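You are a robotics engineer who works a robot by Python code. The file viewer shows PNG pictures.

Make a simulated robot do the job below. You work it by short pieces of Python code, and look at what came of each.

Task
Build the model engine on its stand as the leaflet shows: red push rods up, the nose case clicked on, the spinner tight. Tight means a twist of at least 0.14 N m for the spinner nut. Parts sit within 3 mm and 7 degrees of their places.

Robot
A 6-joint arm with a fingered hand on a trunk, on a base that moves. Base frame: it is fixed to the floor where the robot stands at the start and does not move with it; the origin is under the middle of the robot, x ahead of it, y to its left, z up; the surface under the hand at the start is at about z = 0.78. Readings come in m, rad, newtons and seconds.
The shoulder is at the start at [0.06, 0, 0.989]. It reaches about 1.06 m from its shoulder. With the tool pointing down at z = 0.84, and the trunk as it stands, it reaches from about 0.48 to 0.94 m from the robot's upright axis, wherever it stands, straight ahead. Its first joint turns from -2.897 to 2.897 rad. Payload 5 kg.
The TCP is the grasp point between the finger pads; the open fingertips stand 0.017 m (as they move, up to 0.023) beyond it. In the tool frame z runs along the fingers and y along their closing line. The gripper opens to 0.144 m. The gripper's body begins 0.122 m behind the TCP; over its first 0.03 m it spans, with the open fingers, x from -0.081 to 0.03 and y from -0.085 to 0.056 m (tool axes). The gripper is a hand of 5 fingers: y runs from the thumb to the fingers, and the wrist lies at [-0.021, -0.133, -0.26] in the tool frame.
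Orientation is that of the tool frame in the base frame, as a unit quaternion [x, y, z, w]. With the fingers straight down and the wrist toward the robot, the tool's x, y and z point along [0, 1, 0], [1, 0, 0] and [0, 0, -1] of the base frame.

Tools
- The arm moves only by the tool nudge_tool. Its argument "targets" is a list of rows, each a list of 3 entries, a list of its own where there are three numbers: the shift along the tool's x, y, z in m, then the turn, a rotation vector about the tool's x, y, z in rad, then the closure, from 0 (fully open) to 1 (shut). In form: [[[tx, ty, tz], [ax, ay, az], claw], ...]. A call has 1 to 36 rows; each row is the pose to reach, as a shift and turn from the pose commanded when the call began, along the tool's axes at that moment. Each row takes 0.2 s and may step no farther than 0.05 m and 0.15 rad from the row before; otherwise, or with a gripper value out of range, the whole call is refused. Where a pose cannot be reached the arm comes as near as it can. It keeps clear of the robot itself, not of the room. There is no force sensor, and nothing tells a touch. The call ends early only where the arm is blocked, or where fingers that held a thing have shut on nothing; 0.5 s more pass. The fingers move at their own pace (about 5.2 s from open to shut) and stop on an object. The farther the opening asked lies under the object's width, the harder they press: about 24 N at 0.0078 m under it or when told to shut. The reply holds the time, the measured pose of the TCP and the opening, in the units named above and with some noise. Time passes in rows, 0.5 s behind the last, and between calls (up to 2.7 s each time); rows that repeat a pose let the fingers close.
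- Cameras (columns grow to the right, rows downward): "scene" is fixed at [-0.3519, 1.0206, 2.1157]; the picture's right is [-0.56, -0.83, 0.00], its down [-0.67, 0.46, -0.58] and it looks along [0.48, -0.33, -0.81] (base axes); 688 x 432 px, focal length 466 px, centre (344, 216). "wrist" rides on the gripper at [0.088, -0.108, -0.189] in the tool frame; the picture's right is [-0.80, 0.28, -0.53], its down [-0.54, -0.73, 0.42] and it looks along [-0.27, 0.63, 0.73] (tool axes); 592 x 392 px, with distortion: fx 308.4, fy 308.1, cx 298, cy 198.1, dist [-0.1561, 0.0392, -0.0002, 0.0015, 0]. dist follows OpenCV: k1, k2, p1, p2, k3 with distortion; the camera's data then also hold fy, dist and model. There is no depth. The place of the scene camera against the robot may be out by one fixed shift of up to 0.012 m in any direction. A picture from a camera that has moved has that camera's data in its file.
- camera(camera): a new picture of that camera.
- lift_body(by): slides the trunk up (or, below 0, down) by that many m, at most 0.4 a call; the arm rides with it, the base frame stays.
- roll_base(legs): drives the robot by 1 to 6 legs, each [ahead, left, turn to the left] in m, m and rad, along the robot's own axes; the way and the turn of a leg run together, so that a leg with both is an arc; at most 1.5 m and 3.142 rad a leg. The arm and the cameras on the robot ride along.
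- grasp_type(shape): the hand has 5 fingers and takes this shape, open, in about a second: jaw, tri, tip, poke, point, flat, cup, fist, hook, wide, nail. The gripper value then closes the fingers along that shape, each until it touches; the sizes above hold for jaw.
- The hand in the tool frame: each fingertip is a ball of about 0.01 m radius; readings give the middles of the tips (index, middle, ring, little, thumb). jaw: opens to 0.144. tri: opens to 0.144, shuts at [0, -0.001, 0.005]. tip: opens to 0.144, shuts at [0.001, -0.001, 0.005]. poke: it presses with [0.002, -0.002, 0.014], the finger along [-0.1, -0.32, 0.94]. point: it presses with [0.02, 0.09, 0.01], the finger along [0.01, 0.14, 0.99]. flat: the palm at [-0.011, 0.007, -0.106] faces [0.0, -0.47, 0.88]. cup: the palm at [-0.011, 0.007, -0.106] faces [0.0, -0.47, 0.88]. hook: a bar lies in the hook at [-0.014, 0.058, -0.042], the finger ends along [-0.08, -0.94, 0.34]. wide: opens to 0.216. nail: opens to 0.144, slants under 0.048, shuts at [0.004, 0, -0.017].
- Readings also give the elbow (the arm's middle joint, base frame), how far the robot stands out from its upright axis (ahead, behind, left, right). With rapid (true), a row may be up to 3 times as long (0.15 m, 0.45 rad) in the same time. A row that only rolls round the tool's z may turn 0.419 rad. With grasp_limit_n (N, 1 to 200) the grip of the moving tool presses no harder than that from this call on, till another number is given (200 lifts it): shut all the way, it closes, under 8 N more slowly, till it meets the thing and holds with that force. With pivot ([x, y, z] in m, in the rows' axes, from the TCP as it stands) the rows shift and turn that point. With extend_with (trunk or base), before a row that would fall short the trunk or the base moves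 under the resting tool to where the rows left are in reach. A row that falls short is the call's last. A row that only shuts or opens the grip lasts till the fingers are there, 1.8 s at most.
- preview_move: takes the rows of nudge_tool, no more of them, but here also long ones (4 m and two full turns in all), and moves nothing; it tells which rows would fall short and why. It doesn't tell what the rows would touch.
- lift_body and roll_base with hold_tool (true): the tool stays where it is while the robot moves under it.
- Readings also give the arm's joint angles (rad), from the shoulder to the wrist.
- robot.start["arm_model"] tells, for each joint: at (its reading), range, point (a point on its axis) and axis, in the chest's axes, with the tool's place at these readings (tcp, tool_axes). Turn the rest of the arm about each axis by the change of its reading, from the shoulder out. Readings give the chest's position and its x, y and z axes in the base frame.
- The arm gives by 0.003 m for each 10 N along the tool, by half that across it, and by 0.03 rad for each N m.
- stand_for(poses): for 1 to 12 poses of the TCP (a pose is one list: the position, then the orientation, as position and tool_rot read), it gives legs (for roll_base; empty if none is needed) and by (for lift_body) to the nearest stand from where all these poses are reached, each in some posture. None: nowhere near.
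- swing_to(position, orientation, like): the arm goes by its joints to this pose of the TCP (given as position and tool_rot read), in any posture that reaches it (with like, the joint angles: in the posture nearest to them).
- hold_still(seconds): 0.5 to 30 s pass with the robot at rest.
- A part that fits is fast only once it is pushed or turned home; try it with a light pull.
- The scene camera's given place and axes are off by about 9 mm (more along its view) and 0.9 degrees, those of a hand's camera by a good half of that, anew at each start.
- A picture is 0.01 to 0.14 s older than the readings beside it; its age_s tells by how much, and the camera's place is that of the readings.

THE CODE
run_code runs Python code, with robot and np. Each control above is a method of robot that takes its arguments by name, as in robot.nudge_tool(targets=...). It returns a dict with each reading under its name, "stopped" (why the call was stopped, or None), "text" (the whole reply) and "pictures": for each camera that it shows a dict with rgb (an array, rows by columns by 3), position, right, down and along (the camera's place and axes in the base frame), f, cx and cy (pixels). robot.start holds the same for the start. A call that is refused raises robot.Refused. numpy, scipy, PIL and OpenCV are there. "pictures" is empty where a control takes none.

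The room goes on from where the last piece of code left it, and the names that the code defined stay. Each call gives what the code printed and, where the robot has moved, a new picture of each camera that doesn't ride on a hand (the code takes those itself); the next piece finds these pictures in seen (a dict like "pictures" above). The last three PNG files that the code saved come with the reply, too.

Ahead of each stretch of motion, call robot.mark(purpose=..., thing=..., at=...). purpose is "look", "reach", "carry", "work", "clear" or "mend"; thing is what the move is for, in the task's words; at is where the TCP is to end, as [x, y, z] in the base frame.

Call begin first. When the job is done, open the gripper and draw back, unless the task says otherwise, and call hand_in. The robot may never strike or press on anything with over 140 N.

Request:
begin()

```text
The code runs in /workdir/runs/start0.
time_s: 0.0
position: [0.4478, 0.2879, 1.1154]
tool_rot: [0.707, 0.707, 0.0, 0.0]
gripper_width: 0.144
shape: jaw
fingertips: [[0.0095, 0.0809, 0.0044], [-0.0164, 0.0816, 0.0052], [-0.0391, 0.083, -0.0006], [-0.0616, 0.08, -0.0255], [-0.0002, -0.0829, 0.0033]]
joint angles: [-0.806, -0.232, 0.0, 1.815, -0.874, 1.333, 0.548]
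elbow: [0.0287, -0.0339, 1.3408]
trunk travel left (down, up): [-0.398, 0.192]
robot x, y, heading: [0.0006, -0.0028, -0.005]
stands out: [0.556, 0.319, 0.393, 0.319]
chest position: [0.0002, 0.0015, 0.9885]
chest axes: [[1.0, 0.0, -0.0003], [0.0, 1.0, -0.001], [0.0003, 0.001, 1.0]]
at 0 s; pictures: scene
```

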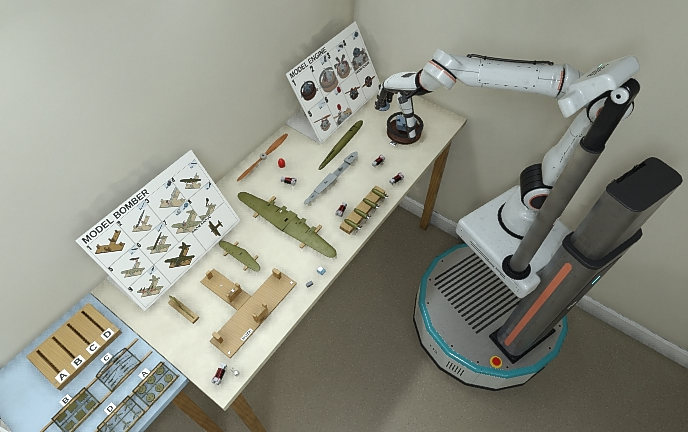

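```python
import json
print({k:(v if k!='pictures' else list(v.keys())) for k,v in robot.start.items()})
from PIL import Image
r=robot.camera(camera='scene'); print(r.keys())
s=r['pictures']['scene']; print({k:v for k,v in s.items() if k!='rgb'})
Image.fromarray(s['rgb']).resize((1376*1,864),Image.LANCZOS).save('scene.png')
r=robot.camera(camera='wrist'); w=r['pictures']['wrist']; print({k:v for k,v in w.items() if k!='rgb'})
Image.fromarray(w['rgb']).resize((1184,784),Image.LANCZOS).save('wrist.png')
```

```text
{'stopped': None, 'text': 'time_s: 0.0\nposition: [0.4478, 0.2879, 1.1154]\ntool_rot: [0.707, 0.707, 0.0, 0.0]\ngripper_width: 0.144\nshape: jaw\nfingertips: [[0.0095, 0.0809, 0.0044], [-0.0164, 0.0816, 0.0052], [-0.0391, 0.083, -0.0006], [-0.0616, 0.08, -0.0255], [-0.0002, -0.0829, 0.0033]]\njoint angles: [-0.806, -0.232, 0.0, 1.815, -0.874, 1.333, 0.548]\nelbow: [0.0287, -0.0339, 1.3408]\ntrunk travel left (down, up): [-0.398, 0.192]\nrobot x, y, heading: [0.0006, -0.0028, -0.005]\nstands out: [0.556, 0.319, 0.393, 0.319]\nchest position: [0.0002, 0.0015, 0.9885]\nchest axes: [[1.0, 0.0, -0.0003], [0.0, 1.0, -0.001], [0.0003, 0.001, 1.0]]', 'time_s': 0.0, 'position': [0.4478, 0.2879, 1.1154], 'tool_rot': [0.707, 0.707, 0.0, 0.0], 'gripper_width': 0.144, 'shape': 'jaw', 'fingertips': [[0.0095, 0.0809, 0.0044], [-0.0164, 0.0816, 0.0052], [-0.0391, 0.083, -0.0006], [-0.0616, 0.08, -0.0255], [-0.0002, -0.0829, 0.0033]], 'joint angles': [-0.806, -0.232, 0.0, 1.815, -0.874, 1.333, 0.548], 'elbow': [0.0287, -0.0339, 1.3408], 'trunk travel left (down, up)': [-0.398, 0.192], 'robot x, y, heading': [0.0006, -0.0028, -0.005], 'stands out': [0.556, 0.319, 0.393, 0.319], 'chest position': [0.0002, 0.0015, 0.9885], 'chest axes': [[1.0, 0.0, -0.0003], [0.0, 1.0, -0.001], [0.0003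, 0.001, 1.0]], 'pictures': ['scene', 'wrist'], 'arm_model': {'at': [-0.80564, -0.23195, 0.0, 1.81497, -0.87458, 1.33308, 0.54786], 'range': [[-2.86234, 2.86234], [-1.46608, 2.05949], [0.0, 0.0], [0.03491, 2.56563], [-2.86234, 2.86234], [-2.86234, 2.86234], [-3.00197, 3.00197]], 'point': [[0.0598, -0.0008, -0.1714], [0.0597, -0.001, 0.0003], [0.0428, -0.0186, 0.1035], [0.0297, -0.0325, 0.3535], [0.121, 0.0625, 0.3911], [0.3142, 0.2638, 0.388], [0.3563, 0.2639, 0.332]], 'axis': [[0.0003, 0.001, -1.0], [-0.7213, 0.6926, 0.0005], [0.0, 0.0, 0.0], [-0.7213, 0.6926, 0.0005], [0.6926, 0.7213, -0.0113], [-0.0596, 0.7402, -0.6697], [0.6016, 0.0014, -0.7988]], 'slides': [False, False, False, False, False, False, False], 'tcp': [0.4474, 0.2855, 0.1278], 'tool_axes': [[-0.0004, 1.0, 0.0015], [1.0, 0.0004, -0.0003], [-0.0003, 0.0015, -1.0]]}}
dict_keys(['stopped', 'text', 'taken', 'pictures'])
{'position': array([-0.3519,  1.0206,  2.1157]), 'right': array([-0.5642, -0.8257,  0.    ]), 'down': array([-0.6707,  0.4583, -0.5833]), 'along': array([ 0.4816, -0.3291, -0.8123]), 'f': 466.5, 'cx': 344.0, 'cy': 216.0, 'age_s': 0.097}
{'position': array([0.3402, 0.3735, 1.3044]), 'right': array([ 0.2854, -0.7964,  0.5332]), 'down': array([-0.7243, -0.5435, -0.4241]), 'along': array([ 0.6276, -0.2652, -0.732 ]), 'f': 308.4, 'cx': 298.0, 'cy': 198.1, 'fy': 308.1, 'dist': array([-0.1561,  0.0392, -0.0002,  0.0015,  0.    ]), 'model': 'radial', 'age_s': 0.023}
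at 0 s; pictures: scene.png, wrist.png
```

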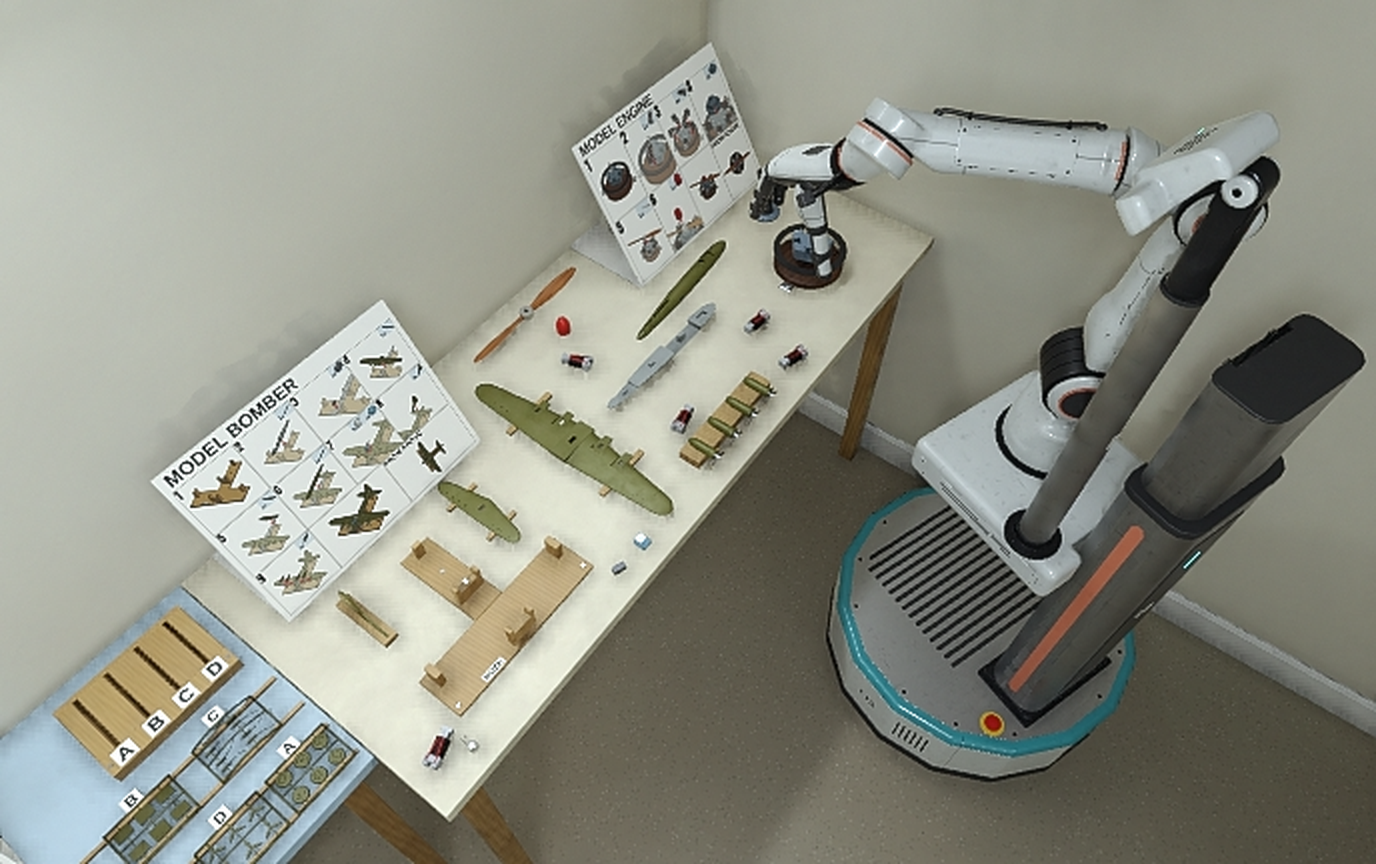

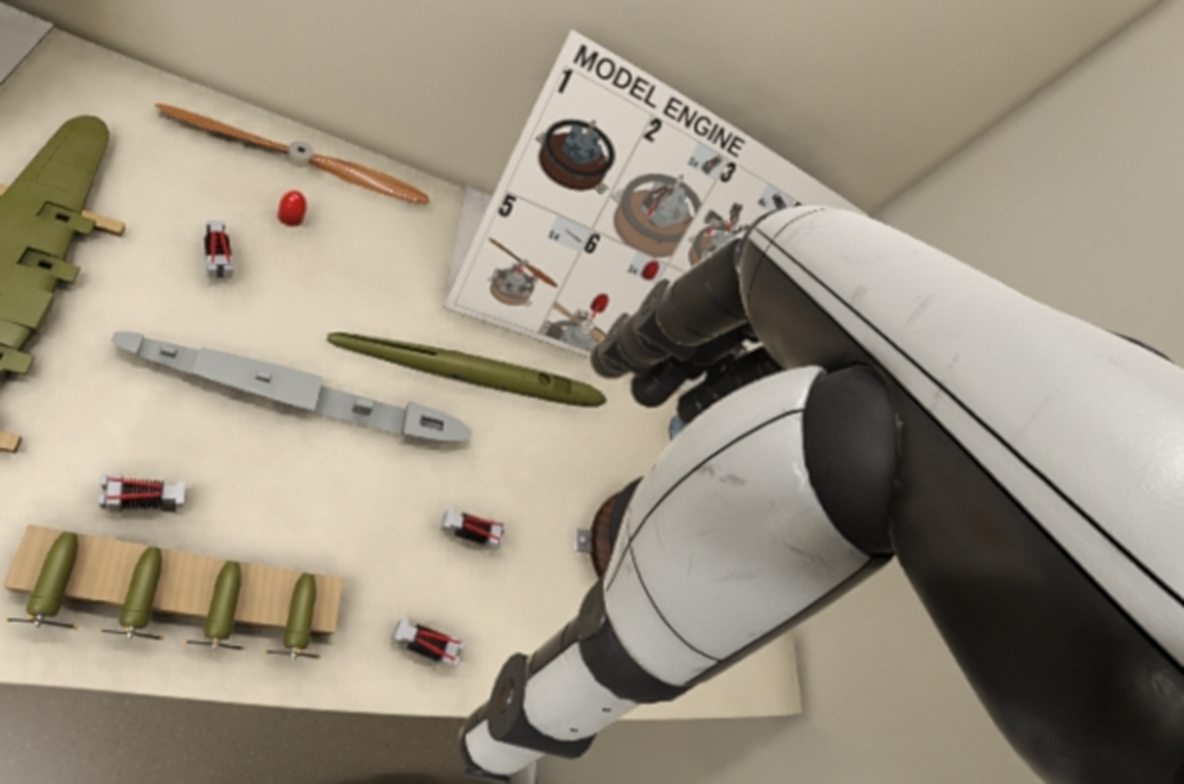

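```python
import cv2
from scipy.spatial.transform import Rotation as Rot
def snap(cam,n=6):
    ps=[robot.camera(camera=cam)['pictures'][cam] for i in range(n)]
    p=dict(ps[-1]); p['rgb']=np.mean([q['rgb'].astype(np.float32) for q in ps],0)
    for k in ['position','right','down','along']:
        p[k]=np.mean([q[k] for q in ps],0)
    return p
def crop(p,x0,y0,x1,y1,s,name,grid=0,gamma=1.0):
    im=p['rgb'] if isinstance(p,dict) else p
    c=im[y0:y1,x0:x1].astype(np.float32)
    c=cv2.resize(c,None,fx=s,fy=s,interpolation=cv2.INTER_CUBIC)
    c=np.clip(c,0,255)
    c=255*(c/255)**gamma
    c=np.ascontiguousarray(c.astype(np.uint8))
    if grid:
        for x in range((x0+grid-1)//grid*grid,x1,grid):
            X=int((x-x0+0.5)*s); cv2.line(c,(X,0),(X,8),(255,0,255),1); cv2.putText(c,str(x),(X-12,20),0,0.4,(255,0,255),1)
        for y in range((y0+grid-1)//grid*grid,y1,grid):
            Y=int((y-y0+0.5)*s); cv2.line(c,(0,Y),(8,Y),(255,0,255),1); cv2.putText(c,str(y),(10,Y+4),0,0.4,(255,0,255),1)
    if name: Image.fromarray(c).save(name)
    return c
S0=snap('scene',10); W0=snap('wrist',10)
crop(S0,275,15,435,155,7,'a.png',20)
crop(W0,215,10,435,190,6,'b.png',20)
crop(S0,190,220,350,400,6,'c.png',20)
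```

```text
at 0 s; pictures: a.png, b.png, c.png
```

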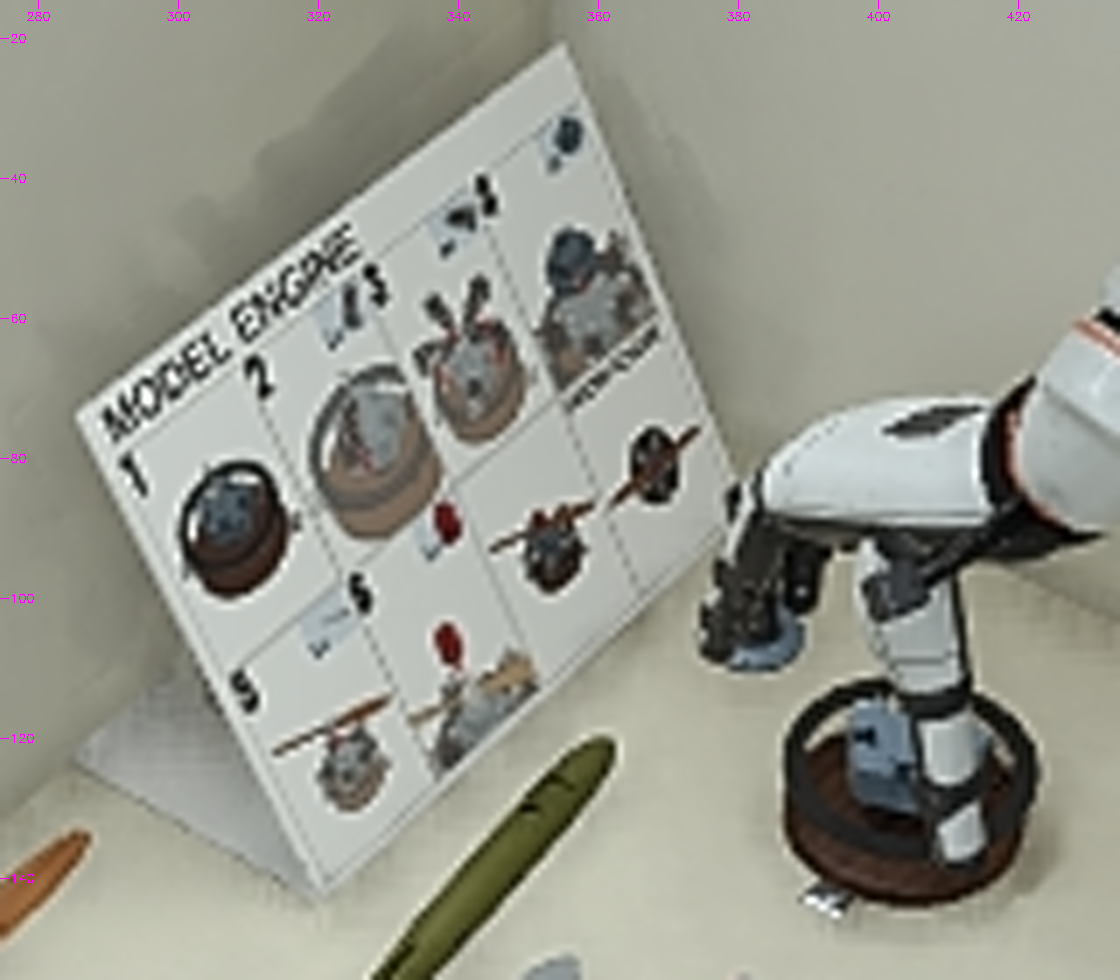

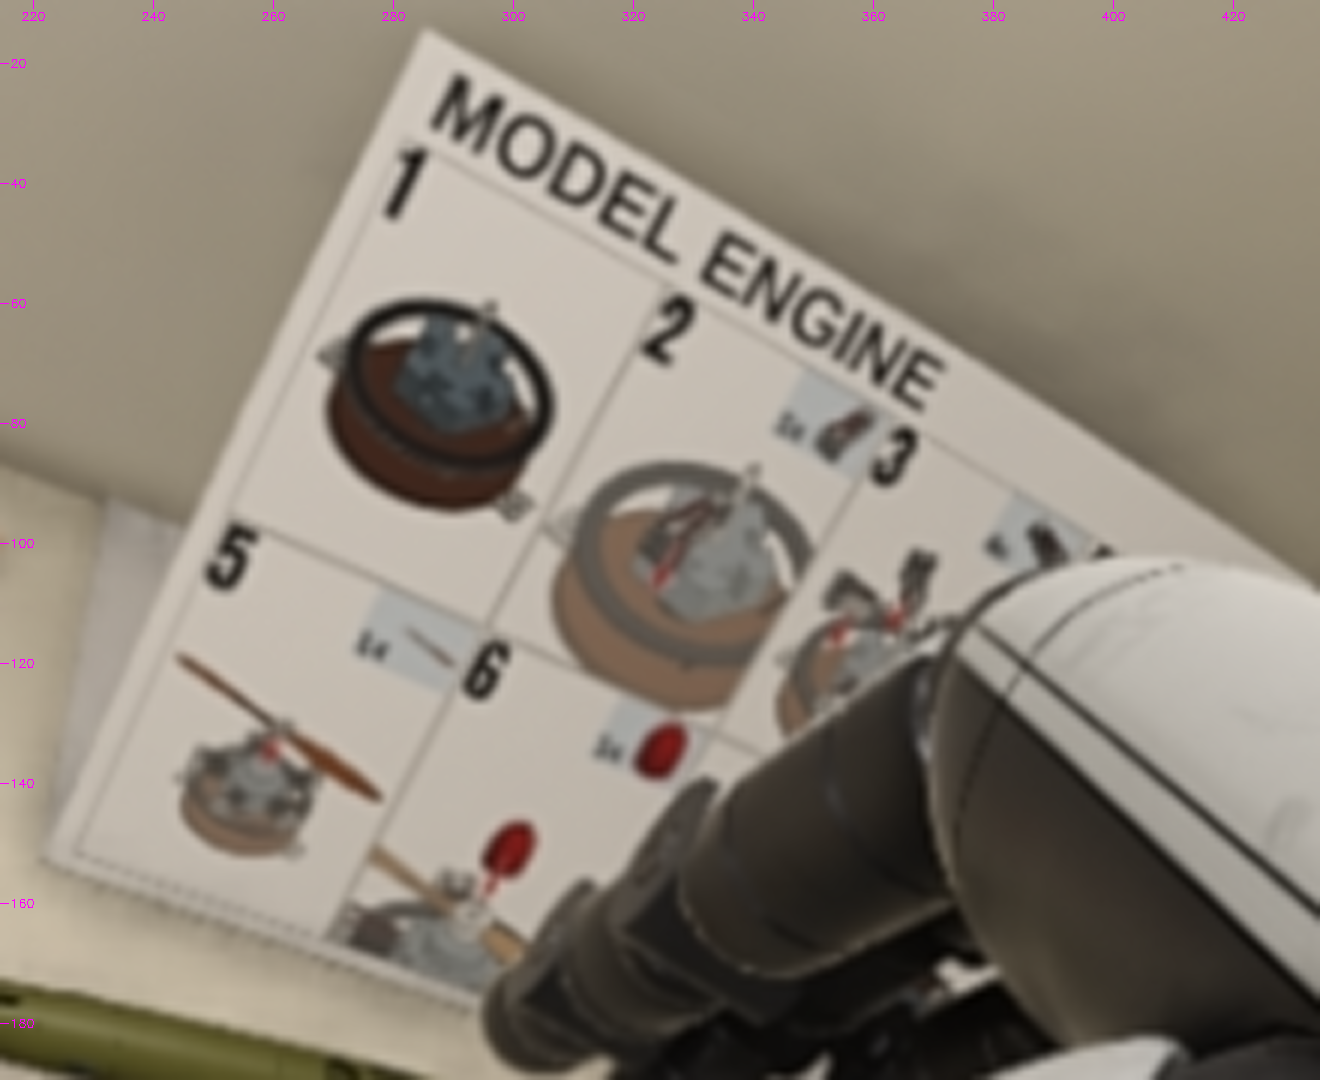

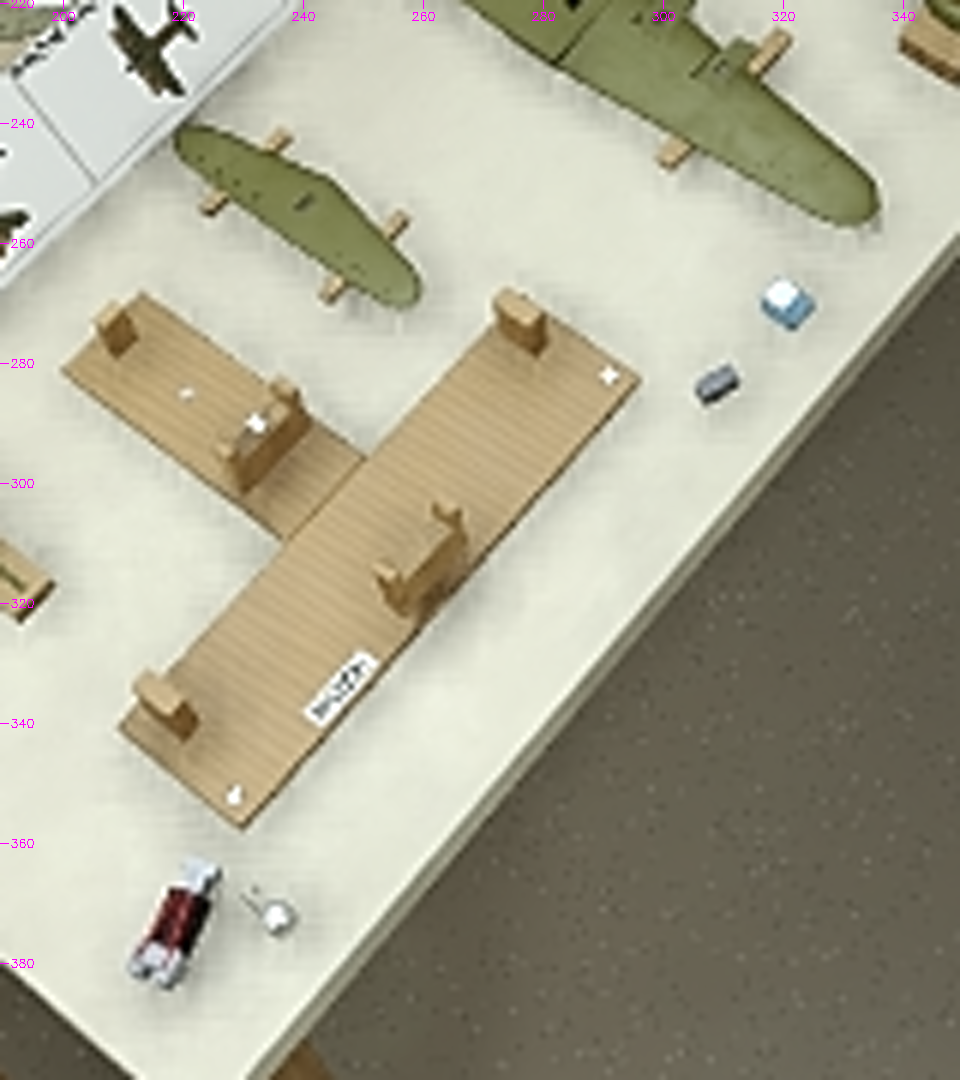

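```python
np.set_printoptions(precision=4,suppress=True,linewidth=160)
def camR(p): return np.array([p['right'],p['down'],p['along']]).T
def Kof(p): return np.array([[p['f'],0,p['cx']],[0,p.get('fy',p['f']),p['cy']],[0,0,1.]])
def ray(p,u,v):
    d=p.get('dist',np.zeros(5))
    xy=cv2.undistortPointsIter(np.array([[[u,v]]],float),Kof(p),np.array(d,float),None,None,(3,50,1e-9))[0,0]
    r=camR(p)@np.array([xy[0],xy[1],1]); return r/np.linalg.norm(r)
def onz(p,u,v,z):
    r=ray(p,u,v); o=p['position']; return o+r*(z-o[2])/r[2]
def proj(p,X):
    X=np.atleast_2d(X).astype(float); c=(X-p['position'])@camR(p)
    uv,_=cv2.projectPoints(c,np.zeros(3),np.zeros(3),Kof(p),np.array(p.get('dist',np.zeros(5)),float)); return uv[:,0]
def tri(obs):
    A=np.zeros((3,3));b=np.zeros(3)
    for p,u,v in obs:
        r=ray(p,u,v); M=np.eye(3)-np.outer(r,r); A+=M; b+=M@p['position']
    X=np.linalg.solve(A,b)
    return X,[np.round(proj(p,X)[0]-[u,v],1) for p,u,v in obs]
for n,(u,v) in dict(c1=(288.5,180.5),c2=(378,161),c3=(396.5,178.5),c4=(341,209.5),c5=(219,374),spin=(281,163),prop=(263,156.5),nose=(382,106),stand=(405,128),corner1=(467,120),corner2=(225,410),corner3=(91,292)).items():
    print(n,onz(S0,u,v,0.79))
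for n,(u,v) in dict(c1=(109,125),c2=(237,264),c3=(214,321),c4=(71,247),spin=(146,104),prop=(150,76),corner1=(400,357)).items():
    print(n,onz(W0,u,v,0.79))
print(tri([(S0,288.5,180.5),(W0,109,125)]),tri([(S0,378,161),(W0,237,264)]),tri([(S0,396.5,178.5),(W0,214,321)]),tri([(S0,341,209.5),(W0,71,247)]),tri([(S0,281,163),(W0,146,104)]))
crop(S0,225,120,425,240,6,'a.png',20)
crop(W0,30,200,330,350,4,'b.png',20)
crop(W0,60,30,240,160,7,'c.png',20)
```

```text
c1 [0.6835 0.5618 0.79  ]
c2 [0.5745 0.2302 0.79  ]
c3 [0.4656 0.2258 0.79  ]
c4 [0.4634 0.4763 0.79  ]
c5 [0.1806 1.0828 0.79  ]
spin [0.7747 0.5414 0.79  ]
prop [0.843  0.5819 0.79  ]
nose [0.8147 0.0296 0.79  ]
stand [0.6568 0.0323 0.79  ]
corner1 [ 0.5498 -0.2072  0.79  ]
corner2 [0.0837 1.1112 0.79  ]
corner3 [0.6392 1.3031 0.79  ]
c1 [0.6692 0.5838 0.79  ]
c2 [0.5685 0.2502 0.79  ]
c3 [0.4599 0.2449 0.79  ]
c4 [0.4521 0.4922 0.79  ]
spin [0.7599 0.5656 0.79  ]
prop [0.8305 0.6057 0.79  ]
corner1 [ 0.5592 -0.1836  0.79  ]
(array([0.6542, 0.5728, 0.821 ]), [array([0.7, 0.9]), array([ 1. , -2.1])]) (array([0.5446, 0.2598, 0.8372]), [array([-0.8, -0.4]), array([0.2, 2. ])]) (array([0.4489, 0.2492, 0.8226]), [array([-1.4, -0.1]), array([1.2, 3.1])]) (array([0.447 , 0.4866, 0.8157]), [array([0.2, 0.1]), array([ 0. , -0.4])]) (array([0.7394, 0.5545, 0.8234]), [array([0.7, 1.3]), array([ 1.5, -2.3])])
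at 0 s; pictures: a.png, b.png, c.png
```

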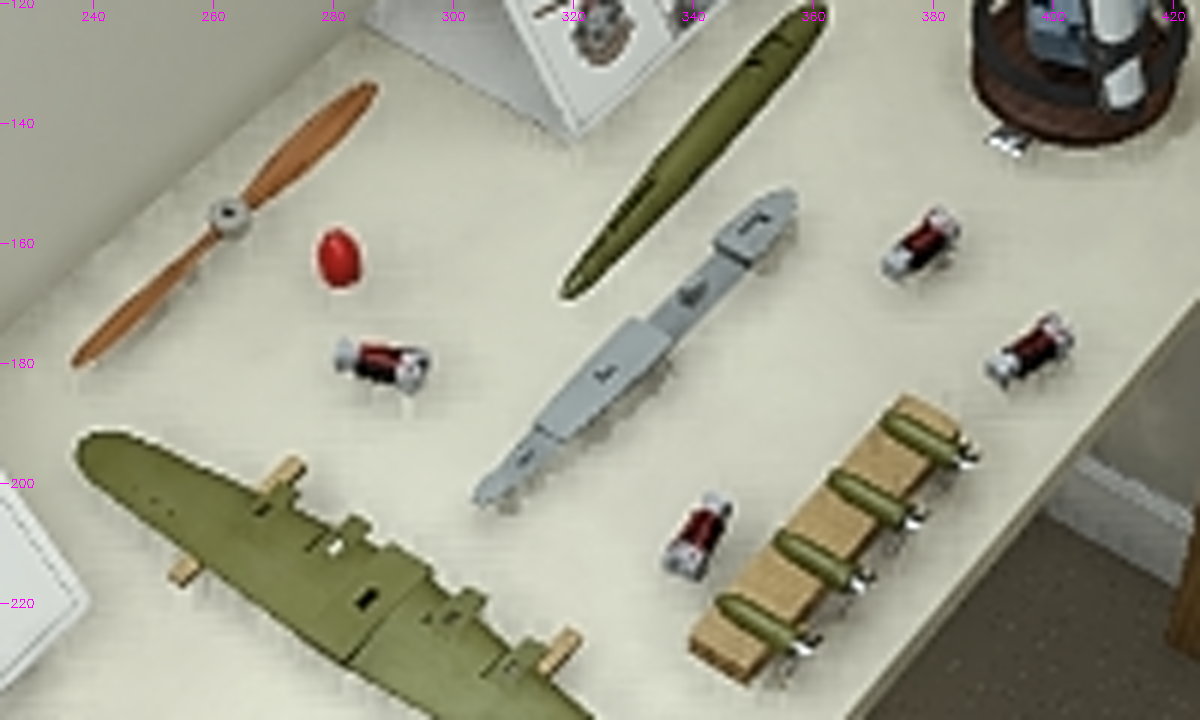

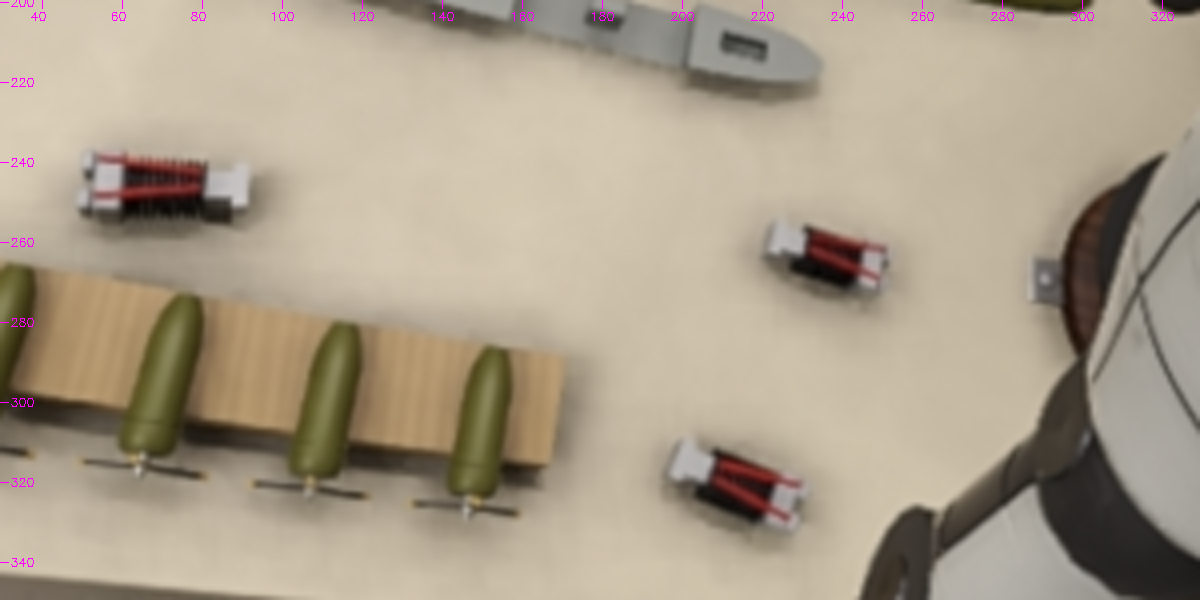

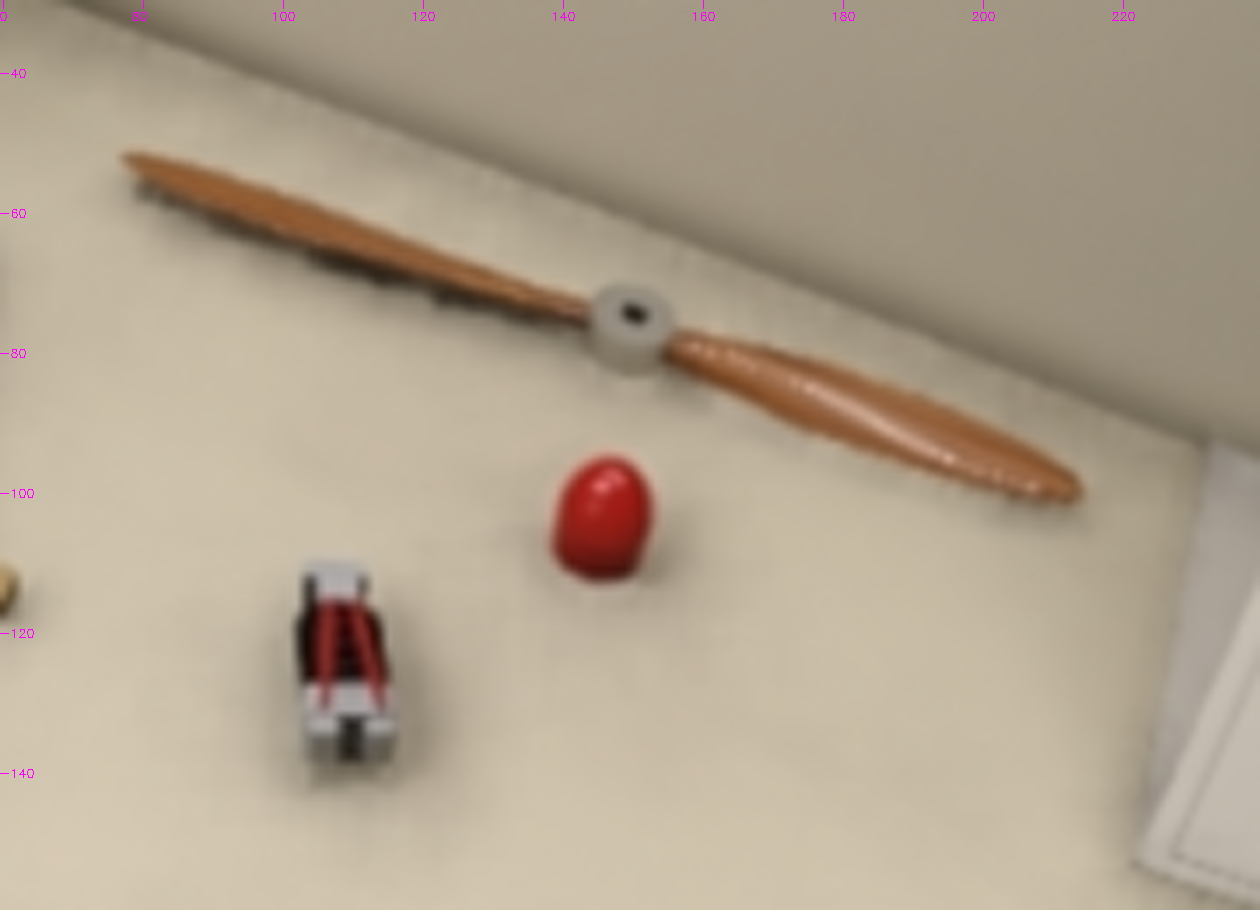

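```python
ps=[robot.camera(camera='wrist') for i in range(5)]
for q in ps: p=q['pictures']['wrist']; print(p['position'],p['along'],p['right'],p['age_s'])
print(ps[0]['text'],ps[0]['taken'])
print(np.std([q['pictures']['wrist']['rgb'].astype(float) for q in ps],0).mean())
print('right wall',onz(S0,415,217,0),onz(S0,600,320,0),onz(S0,685,368,0))
print('leaflet', onz(S0,320,143,0.78),onz(S0,285,123,0.78),tri([(S0,285,73),(W0,285,14)]),tri([(S0,320,143),(W0,221,152)]))
print('table leg', onz(S0,423,229,0))
am=robot.start['arm_model']
Q0=np.array(am['at']); RNG=np.array(am['range']); PT=np.array(am['point']); AX=np.array(am['axis'])
TCP0=np.array(am['tcp']); TR0=np.array(am['tool_axes']).T
def fk(q,allp=False):
    R=np.eye(3); t=np.zeros(3); pts=[]; axs=[]
    for i in range(7):
        pts.append(R@PT[i]+t); axs.append(R@AX[i])
        if i==2: continue
        Ri=cv2.Rodrigues(AX[i]/np.linalg.norm(AX[i])*(q[i]-Q0[i]))[0]
        t=t+R@(PT[i]-Ri@PT[i]); R=R@Ri
    if allp: return R@TCP0+t,R@TR0,np.array(pts),np.array(axs)
    return R@TCP0+t,R@TR0
def ik(p,R,q,it=60):
    q=np.array(q,float)
    for k in range(it):
        pp,RR,pts,axs=fk(q,True)
        e=np.r_[p-pp,0.3*Rot.from_matrix(R@RR.T).as_rotvec()]
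        if np.linalg.norm(e)<1e-5: break
        J=np.array([np.r_[np.cross(axs[i],pp-pts[i]),0.3*axs[i]] for i in range(7)]).T
        dq=J.T@np.linalg.solve(J@J.T+1e-5*np.eye(6),e)
        m=np.abs(dq).max()
        if m>0.3: dq*=0.3/m
        q=np.clip(q+dq,RNG[:,0],RNG[:,1])
    return q,np.linalg.norm(e)
RD=np.array([[0,1,0],[1,0,0],[0,0,-1.]]).T
def Rz(a): return Rot.from_euler('z',a,degrees=True).as_matrix()
def Ryaw(a): return Rz(a)@RD
import inspect
print([m for m in dir(robot) if not m.startswith('_')])
```

```text
[0.3402 0.3735 1.3044] [ 0.6276 -0.2652 -0.732 ] [ 0.2854 -0.7964  0.5332] 0.023
[0.3402 0.3735 1.3044] [ 0.6276 -0.2652 -0.732 ] [ 0.2854 -0.7964  0.5332] 0.023
[0.3402 0.3735 1.3044] [ 0.6276 -0.2652 -0.732 ] [ 0.2854 -0.7964  0.5332] 0.023
[0.3402 0.3735 1.3044] [ 0.6276 -0.2652 -0.732 ] [ 0.2854 -0.7964  0.5332] 0.023
[0.3402 0.3735 1.3044] [ 0.6276 -0.2652 -0.732 ] [ 0.2854 -0.7964  0.5332] 0.023
taken 
4.391870669742373
right wall [ 0.6735 -0.1595  0.    ] [-0.3015 -0.5062  0.    ] [-0.6671 -0.6328  0.    ]
leaflet [0.7885 0.3568 0.78  ] [0.9659 0.4141 0.78  ] (array([0.8902, 0.4262, 1.0655]), [array([-0.5,  3.4]), array([ 6.1, -2.8])]) (array([0.7362, 0.3849, 0.8339]), [array([0.6, 1.1]), array([ 1.3, -2.1])])
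table leg [ 0.5862 -0.1442  0.    ]
['Refused', 'start']
at 0 s; pictures: none, as the robot has not moved
```

```python
def ang(a,b): d=b-a; return np.degrees(np.arctan2(d[1],d[0])),np.linalg.norm(d)
print('c1',ang(onz(W0,109.5,133,0.805),onz(W0,107.5,110,0.805)))
print('c2',ang(onz(W0,251,265,0.805),onz(W0,223,257.5,0.805)))
print('c3',ang(onz(W0,230,326.5,0.805),onz(W0,198,313.5,0.805)))
print('c4',ang(onz(W0,49.5,244,0.805),onz(W0,91,245.5,0.805)))
print('c5',ang(onz(S0,214,382,0.805),onz(S0,223.5,363,0.805)))
for z in (0.7,0.75,0.8): print('platform',onz(S0,458,222,z),onz(S0,520,186,z),onz(S0,522,290,z))
N=np.array([0.943,0.333,0]);T=np.array([-0.333,0.943,0])
poses={'c3':([0.46,0.24,0.80],5),'c2':([0.57,0.24,0.80],10),'c4':([0.455,0.485,0.80],35),'c4b':([0.455,0.485,0.80],-145),'c1':([0.675,0.575,0.80],-60),'c1b':([0.675,0.575,0.80],120),'c5':([0.18,1.09,0.80],35),'prop':([0.835,0.6,0.80],19),'nose':([0.81,0.04,0.81],-10)}
for y in (-120,-90,-45,0,45,90): poses['st%d'%y]=([0.64,0.06,0.9],y)
def trace(b,h,p,yaw,dz=0):
    c=np.array([b[0],b[1],0.9885+dz]); Rb=Rz(h)
    pl=Rb.T@(np.array(p)-c); d=np.degrees(np.arctan2(pl[1],pl[0]))
    yl=(yaw-h-d+180)%360-180+d
    q=Q0.copy(); em=0
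    for s in np.linspace(0,1,12)[1:]:
        q,e=ik(TCP0+(pl-TCP0)*s,Ryaw(yl*s),q,25); em=max(em,e)
    return q,e,em
for n,t in ((0.10,0.3),(0.15,0.3),(0.15,0.25)):
    b=n*N+t*T; print('base',b)
    for k,(p,y) in poses.items():
        q,e,em=trace(b,19.5,p,y); print('  ',k,np.round(q,2),round(e,3),round(em,3))
```

```text
c1 (np.float64(41.57960139021872), np.float64(0.05140312676531552))
c2 (np.float64(105.78818384217087), np.float64(0.05390922555898423))
c3 (np.float64(94.81523386325902), np.float64(0.05678353807304704))
c4 (np.float64(-58.89603108036009), np.float64(0.05530894731908744))
c5 (np.float64(-53.501236500092205), np.float64(0.05563403851829071))
platform [0.2268 0.114  0.7   ] [ 0.218  -0.2038  0.7   ] [-0.1017  0.1265  0.7   ]
platform [0.2063 0.146  0.75  ] [ 0.1978 -0.1606  0.75  ] [-0.1105  0.1581  0.75  ]
platform [0.1859 0.1781 0.8   ] [ 0.1777 -0.1173  0.8   ] [-0.1193  0.1896  0.8   ]
base [-0.0056  0.3162  0.    ]
   c3 [ 0.77 -0.09  0.    2.52  1.07  0.38 -1.67] 0.0 0.018
   c2 [ 0.68  0.18  0.    2.19  0.94  0.41 -1.54] 0.0 0.0
   c4 [ 0.16 -0.07  0.    2.5   1.07  0.32 -1.57] 0.0 0.0
   c4b [-0.11  0.51  0.    1.71 -0.7   1.89  2.41] 0.0 0.0
   c1 [-0.23  0.72  0.    1.36 -1.11  1.41  1.53] 0.0 0.0
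   c1b [ 0.15  1.    0.    0.88  0.02  1.84 -2.6 ] 0.0 0.0
   c5 [-1.18  0.79  0.    1.25 -0.97  0.94  1.09] 0.0 0.0
   prop [ 0.05  0.89  0.    1.07 -0.12  0.62 -0.23] 0.0 0.0
   nose [ 0.78  0.86  0.    1.09  0.12  0.67 -0.63] 0.0 0.0
   st-120 [ 0.57  0.67  0.    1.19 -1.19  1.82  1.41] 0.0 0.0
   st-90 [ 0.59  0.46  0.    1.52 -1.08  1.3   1.28] 0.0 0.0
   st-45 [ 0.73  0.28  0.    1.77 -0.64  0.61  0.59] 0.0 0.0
   st0 [ 0.92  0.35  0.    1.68  0.4   0.73 -1.16] 0.0 0.0
   st45 [ 0.99  0.62  0.    1.28  0.26  1.46 -2.08] 0.0 0.0
   st90 [ 0.93  1.02  0.    0.59 -0.36  2.39 -2.99] 0.0 0.0
base [0.0415 0.3328 0.    ]
   c3 [ 0.9  -0.19  0.    2.57  1.02  0.47 -1.77] 0.033 0.084
   c2 [ 0.77  0.09  0.    2.31  0.99  0.45 -1.69] 0.0 0.0
   c4 [ 0.19 -0.22  0.    2.57  1.04  0.35 -1.57] 0.054 0.054
   c4b [-0.12  0.4   0.    1.89 -0.65  1.81  2.47] 0.0 0.0
   c1 [-0.25  0.59  0.    1.58 -1.1   1.34  1.63] 0.0 0.0
   c1b [ 0.16  0.82  0.    1.2   0.1   1.69 -2.62] 0.0 0.0
   c5 [-1.25  0.74  0.    1.34 -1.01  0.96  1.18] 0.0 0.0
   prop [ 0.05  0.74  0.    1.34 -0.07  0.49 -0.21] 0.0 0.0
   nose [ 0.83  0.75  0.    1.28  0.24  0.6  -0.75] 0.0 0.0
   st-120 [ 0.61  0.54  0.    1.4  -1.15  1.71  1.47] 0.0 0.0
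   st-90 [ 0.64  0.35  0.    1.68 -1.07  1.22  1.3 ] 0.0 0.0
   st-45 [ 0.8   0.19  0.    1.9  -0.58  0.55  0.52] 0.0 0.0
   st0 [ 0.99  0.28  0.    1.78  0.45  0.75 -1.29] 0.0 0.0
   st45 [ 1.05  0.54  0.    1.4   0.26  1.47 -2.17] 0.0 0.0
   st90 [ 0.99  0.86  0.    0.87 -0.3   2.26 -3.  ] 0.004 0.004
base [0.0582 0.2857 0.    ]
   c3 [ 0.77 -0.35  0.    2.57  0.93  0.41 -1.53] 0.115 0.132
   c2 [ 0.66  0.01  0.    2.4   1.05  0.37 -1.62] 0.0 0.0
   c4 [-0.   -0.24  0.    2.57  0.95  0.22 -1.27] 0.065 0.065
   c4b [-0.22  0.42  0.    1.86 -0.61  1.83  2.53] 0.0 0.0
   c1 [-0.33  0.63  0.    1.52 -1.1   1.42  1.64] 0.0 0.0
   c1b [ 0.09  0.8   0.    1.23  0.15  1.62 -2.55] 0.0 0.0
   c5 [-1.28  0.89  0.    1.08 -0.98  1.08  1.08] 0.0 0.0
   prop [-0.03  0.74  0.    1.34 -0.18  0.49 -0.04] 0.0 0.0
   nose [ 0.78  0.65  0.    1.45  0.25  0.5  -0.69] 0.0 0.0
   st-120 [ 0.54  0.46  0.    1.51 -1.14  1.71  1.54] 0.0 0.0
   st-90 [ 0.56  0.28  0.    1.78 -1.09  1.25  1.38] 0.0 0.0
   st-45 [ 0.72  0.1   0.    2.01 -0.68  0.56  0.67] 0.0 0.0
   st0 [ 0.94  0.17  0.    1.92  0.47  0.69 -1.24] 0.0 0.0
   st45 [ 1.01  0.42  0.    1.58  0.32  1.38 -2.14] 0.0 0.0
   st90 [ 0.95  0.7   0.    1.14 -0.18  2.08 -2.92] 0.0 0.0
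at 0 s; pictures: none, as the robot has not moved
```

```python
LOG=[]
def show(r):
    LOG.append({k:v for k,v in r.items() if k not in('pictures',)})
    print('t',r['time_s'],'stopped',r['stopped'],'pos',r['position'],'rot',r['tool_rot'],'w',r['gripper_width'],'q',r['joint angles'])
robot.mark(purpose='reach',thing='first cylinder',at=[0.448,0.288,1.115])
r=robot.roll_base(legs=[[-0.01,0.33,0]],hold_tool=True); print(r['text']); show(r)
W1=snap('wrist',8); W1['r']=r
print({k:v for k,v in W1.items() if k not in('rgb','r')})
crop(W1,0,0,592,392,2,'a.png',50)
```

```text
time_s: 7.0
position: [0.4475, 0.2823, 1.1159]
tool_rot: [0.707, 0.708, 0.0, 0.0]
gripper_width: 0.144
shape: jaw
fingertips: [[0.0095, 0.0809, 0.0044], [-0.0164, 0.0816, 0.0052], [-0.0391, 0.083, -0.0006], [-0.0616, 0.08, -0.0255], [-0.0002, -0.0829, 0.0033]]
joint angles: [0.241, -0.503, 0.0, 2.026, -0.147, 1.166, -0.607]
elbow: [-0.082, 0.356, 1.3186]
trunk travel left (down, up): [-0.398, 0.192]
robot x, y, heading: [-0.0128, 0.3227, 0.001]
stands out: [0.565, 0.319, 0.319, 0.319]
chest position: [-0.0088, 0.3247, 0.9889]
chest axes: [[1.0, 0.0008, -0.0001], [-0.0008, 1.0, -0.0005], [0.0001, 0.0005, 1.0]]
t 7.0 stopped None pos [0.4475, 0.2823, 1.1159] rot [0.707, 0.708, 0.0, 0.0] w 0.144 q [0.241, -0.503, 0.0, 2.026, -0.147, 1.166, -0.607]
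{'position': array([0.3403, 0.3681, 1.3046]), 'right': array([ 0.2849, -0.7962,  0.5337]), 'down': array([-0.7254, -0.543 , -0.423 ]), 'along': array([ 0.6265, -0.2666, -0.7324]), 'f': 308.4, 'cx': 298.0, 'cy': 198.1, 'fy': 308.1, 'dist': array([-0.1561,  0.0392, -0.0002,  0.0015,  0.    ]), 'model': 'radial', 'age_s': 0.037}
at 7 s; pictures: scene, a.png
```

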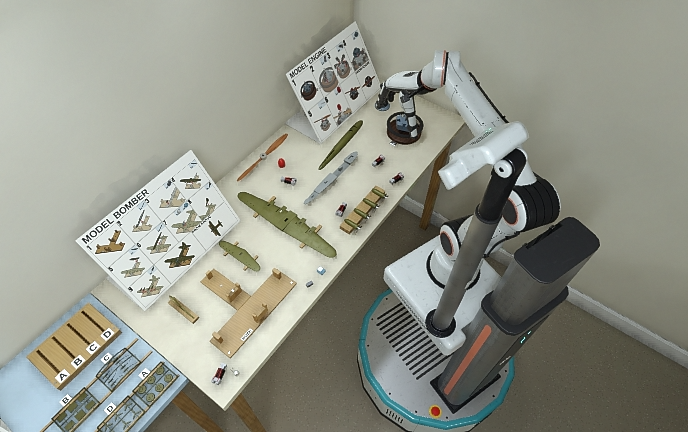

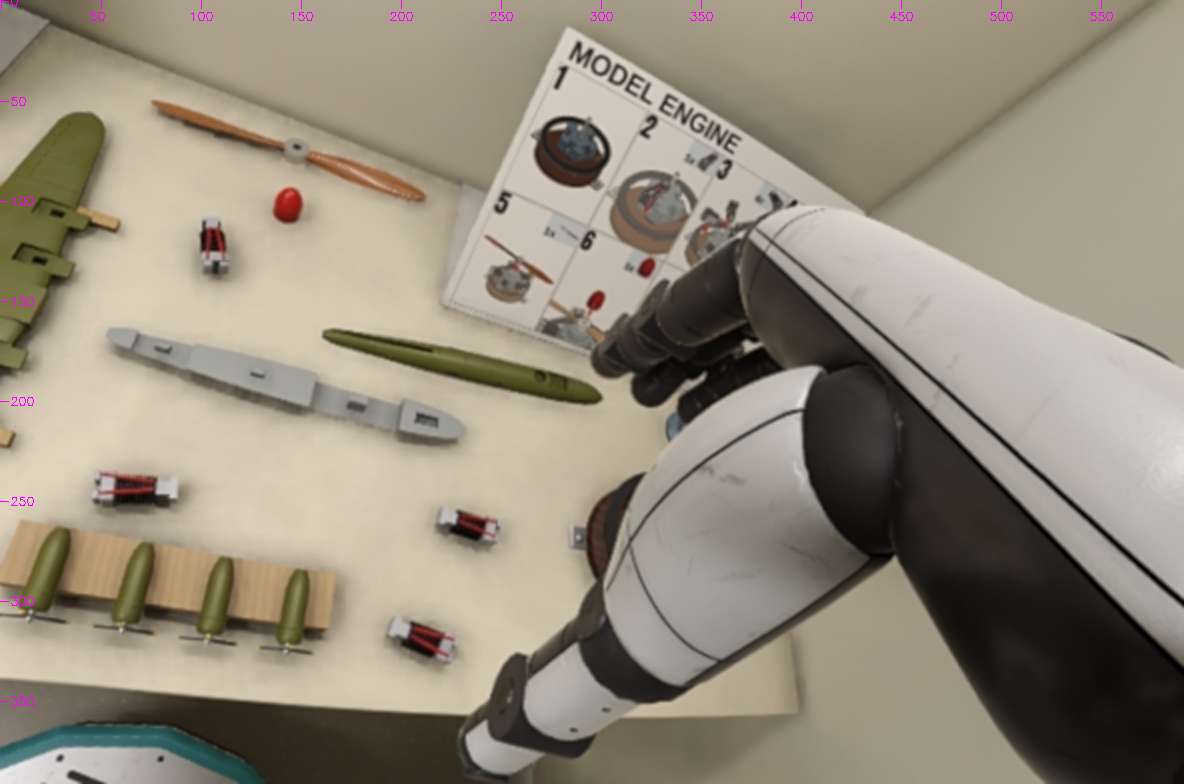

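```python
from scipy.spatial.transform import Slerp
from scipy.ndimage import gaussian_filter1d
def meas(r): return np.array(r['position']),Rot.from_quat(r['tool_rot']).as_matrix()
CMD=dict(p=np.array([0.4478,0.2823,1.1158]),R=RD.copy(),c=0.0)
# camera in tool frame (as given)
p0,R0=meas(robot.start); p1,R1=meas(W1['r'])
CT=(R0.T@(W0['position']-p0)+R1.T@(W1['position']-p1))/2
CR=Rot.from_matrix([R0.T@camR(W0),R1.T@camR(W1)]).mean().as_matrix()
print(R0.T@(W0['position']-p0),R1.T@(W1['position']-p1)); print(R0.T@camR(W0)); print(R1.T@camR(W1))
def camat(p,R):
    c=dict(W0); M=R@CR; c.update(position=np.array(p)+R@CT,right=M[:,0],down=M[:,1],along=M[:,2]); return c
def plan(wps,step=0.04,rstep=0.13,round_=0.02,ease=True):
    """wps: list of (p,R,claw). returns list of absolute rows along a path with rounded corners"""
    P=[CMD['p']];Rs=[CMD['R']];C=[CMD['c']]
    for p,R,c in wps:
        P.append(np.array(p,float) if p is not None else P[-1]);Rs.append(R if R is not None else Rs[-1]);C.append(c if c is not None else C[-1])
    L=[max(np.linalg.norm(P[i+1]-P[i])/step,np.linalg.norm(Rot.from_matrix(Rs[i].T@Rs[i+1]).as_rotvec())/rstep,1e-3) for i in range(len(P)-1)]
    s=np.r_[0,np.cumsum(L)]; tot=s[-1]
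    n=int(np.ceil(tot+(2 if ease and tot>1.5 else 0)-1e-6)); n=max(n,1)
    w=np.ones(n)
    if ease and n>=4: w[0]=w[-1]=0.33; w[1]=w[-2]=0.7
    u=np.cumsum(w)/w.sum()*tot; u[-1]=tot
    P=np.array(P); sl=Slerp(s,Rot.from_matrix(Rs)); out=[]
    for x in u:
        h=min(round_/step,x,tot-x); xs=np.clip(x+np.linspace(-h,h,9),0,tot)
        p=np.array([np.interp(xs,s,P[:,k]).mean() for k in range(3)])
        out.append((p,sl(min(x,tot)).as_matrix(),float(np.interp(x,s,C))))
    return out
def rel(rows):
    return [[(CMD['R'].T@(p-CMD['p'])).tolist(),Rot.from_matrix(CMD['R'].T@R).as_rotvec().tolist(),float(np.clip(c,0,1))] for p,R,c in rows]
HIST=[]
def run(rows,**kw):
    global LAST
    r=robot.nudge_tool(targets=rel(rows),**kw)
    CMD.update(p=rows[-1][0].copy(),R=rows[-1][1].copy(),c=rows[-1][2])
    p,R=meas(r); show(r)
    print('  rows',len(rows),'meas-cmd mm',np.round((p-CMD['p'])*1000,1),'deg',np.round(np.degrees(Rot.from_matrix(R@CMD['R'].T).as_rotvec()),2))
    if r['stopped'] or 'short' in r['text']: print(r['text'])
    HIST.append((dict(CMD),{k:v for k,v in r.items() if k!='pictures'})); LAST=r
    return r
def go(wps,step=0.04,rstep=0.13,round_=0.02,**kw): return run(plan(wps,step,rstep,round_),**kw)
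def prev(wps,**kw): print(robot.preview_move(targets=rel(plan(wps,**kw)))['text'])
V={'W0':W0,'W1':W1}; W0['r']=robot.start; W1['cmd']=dict(CMD)
def view(name,n=8):
    w=snap('wrist',n); w['r']={k:v for k,v in LAST.items() if k!='pictures'}; w['cmd']=dict(CMD); V[name]=w; return w
im=np.ascontiguousarray(W1['rgb'].astype(np.uint8))
th=np.linspace(0,2*np.pi,40)
for (p,y),col in zip([([0.56,0.03,0.98],-25),([0.58,0.0,0.97],-15)],[(255,0,0),(0,0,255)]):
    c=camat(p,Ryaw(y))
    for cen,rad in (([0.64,0.06,0.83],0.07),([0.81,0.04,0.8],0.03),([0.57,0.24,0.8],0.03),([0.46,0.24,0.8],0.03)):
        cv2.polylines(im,[proj(c,np.c_[np.cos(th),np.sin(th),0*th]*rad+cen).astype(np.int32)],True,col,1)
    cv2.polylines(im,[proj(c,[[0.79,0.37,0.78],[0.92,0.42,1.05],[1.05,0.04,1.05],[0.92,-0.01,0.78]]).astype(np.int32)],True,col,1)
    prev([(p,Ryaw(y),0.5)])
crop(im,0,0,592,392,2,'a.png',50)
```

```text
[ 0.0856 -0.1076 -0.189 ] [ 0.086  -0.1071 -0.1887]
[[-0.7964 -0.5435 -0.2652]
 [ 0.2854 -0.7243  0.6276]
 [-0.5332  0.4241  0.732 ]]
[[-0.7966 -0.542  -0.2675]
 [ 0.2838 -0.7262  0.6261]
 [-0.5337  0.423   0.7324]]
every row is in reach
fingertips at the last pose, as now bent (base frame): [[0.637, 0.003, 0.975], [0.628, -0.02, 0.974], [0.619, -0.041, 0.98], [0.607, -0.06, 1.006], [0.485, 0.064, 0.977]]
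every row is in reach
fingertips at the last pose, as now bent (base frame): [[0.661, -0.013, 0.965], [0.655, -0.037, 0.964], [0.65, -0.06, 0.97], [0.642, -0.08, 0.996], [0.5, 0.02, 0.967]]
at 7 s; pictures: scene, a.png
```

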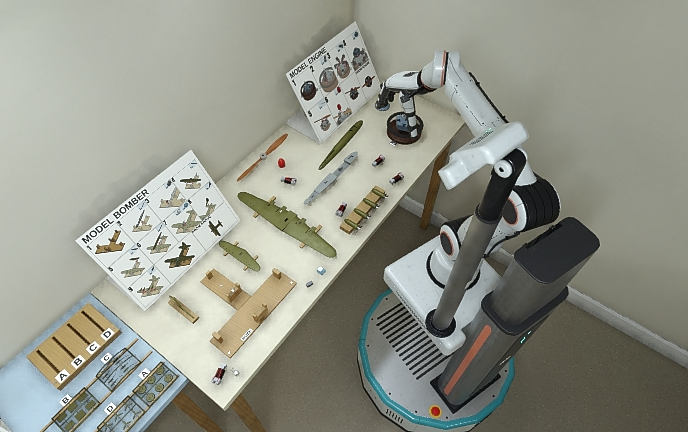

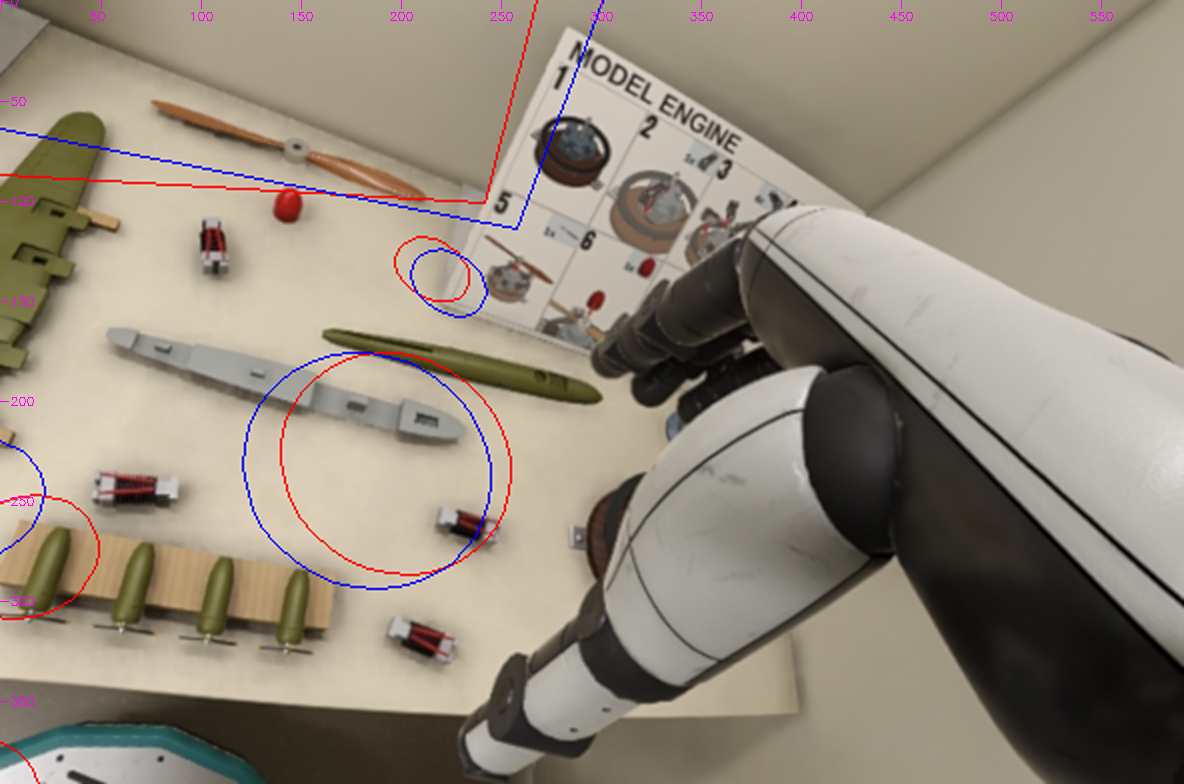

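```python
robot.mark(purpose='look',thing='leaflet and engine stand',at=[0.60,0.03,0.95])
r=robot.grasp_type(shape='tri'); show(r); print(r['fingertips'])
go([([0.545,0.10,1.05],Ryaw(-10),0.25)]); w=view('A1'); print(LAST['fingertips'])
crop(w,0,0,592,392,2,'a.png',50)
```

```text
t 7.9 stopped None pos [0.4473, 0.282, 1.116] rot [0.707, 0.707, -0.001, 0.001] w 0.1422 q [0.239, -0.503, 0.0, 2.026, -0.148, 1.164, -0.604]
[[0.0118, 0.0805, 0.0052], [-0.0129, 0.0822, 0.0063], [-0.0346, -0.0097, -0.0739], [-0.0527, -0.0123, -0.0805], [-0.0002, -0.0829, 0.0033]]
t 10.5 stopped None pos [0.5468, 0.0987, 1.0498] rot [0.766, 0.643, 0.001, -0.002] w 0.1081 q [0.557, -0.07, 0.0, 1.82, 0.07, 0.944, -0.784]
  rows 8 meas-cmd mm [ 1.8 -1.3 -0.2] deg [0.25 0.06 0.02]
[[0.0119, 0.0641, 0.0057], [-0.013, 0.0635, 0.0053], [-0.0352, -0.0094, -0.0779], [-0.0525, -0.0118, -0.0882], [0.0004, -0.0656, 0.0045]]
at 10 s; pictures: scene, a.png
```

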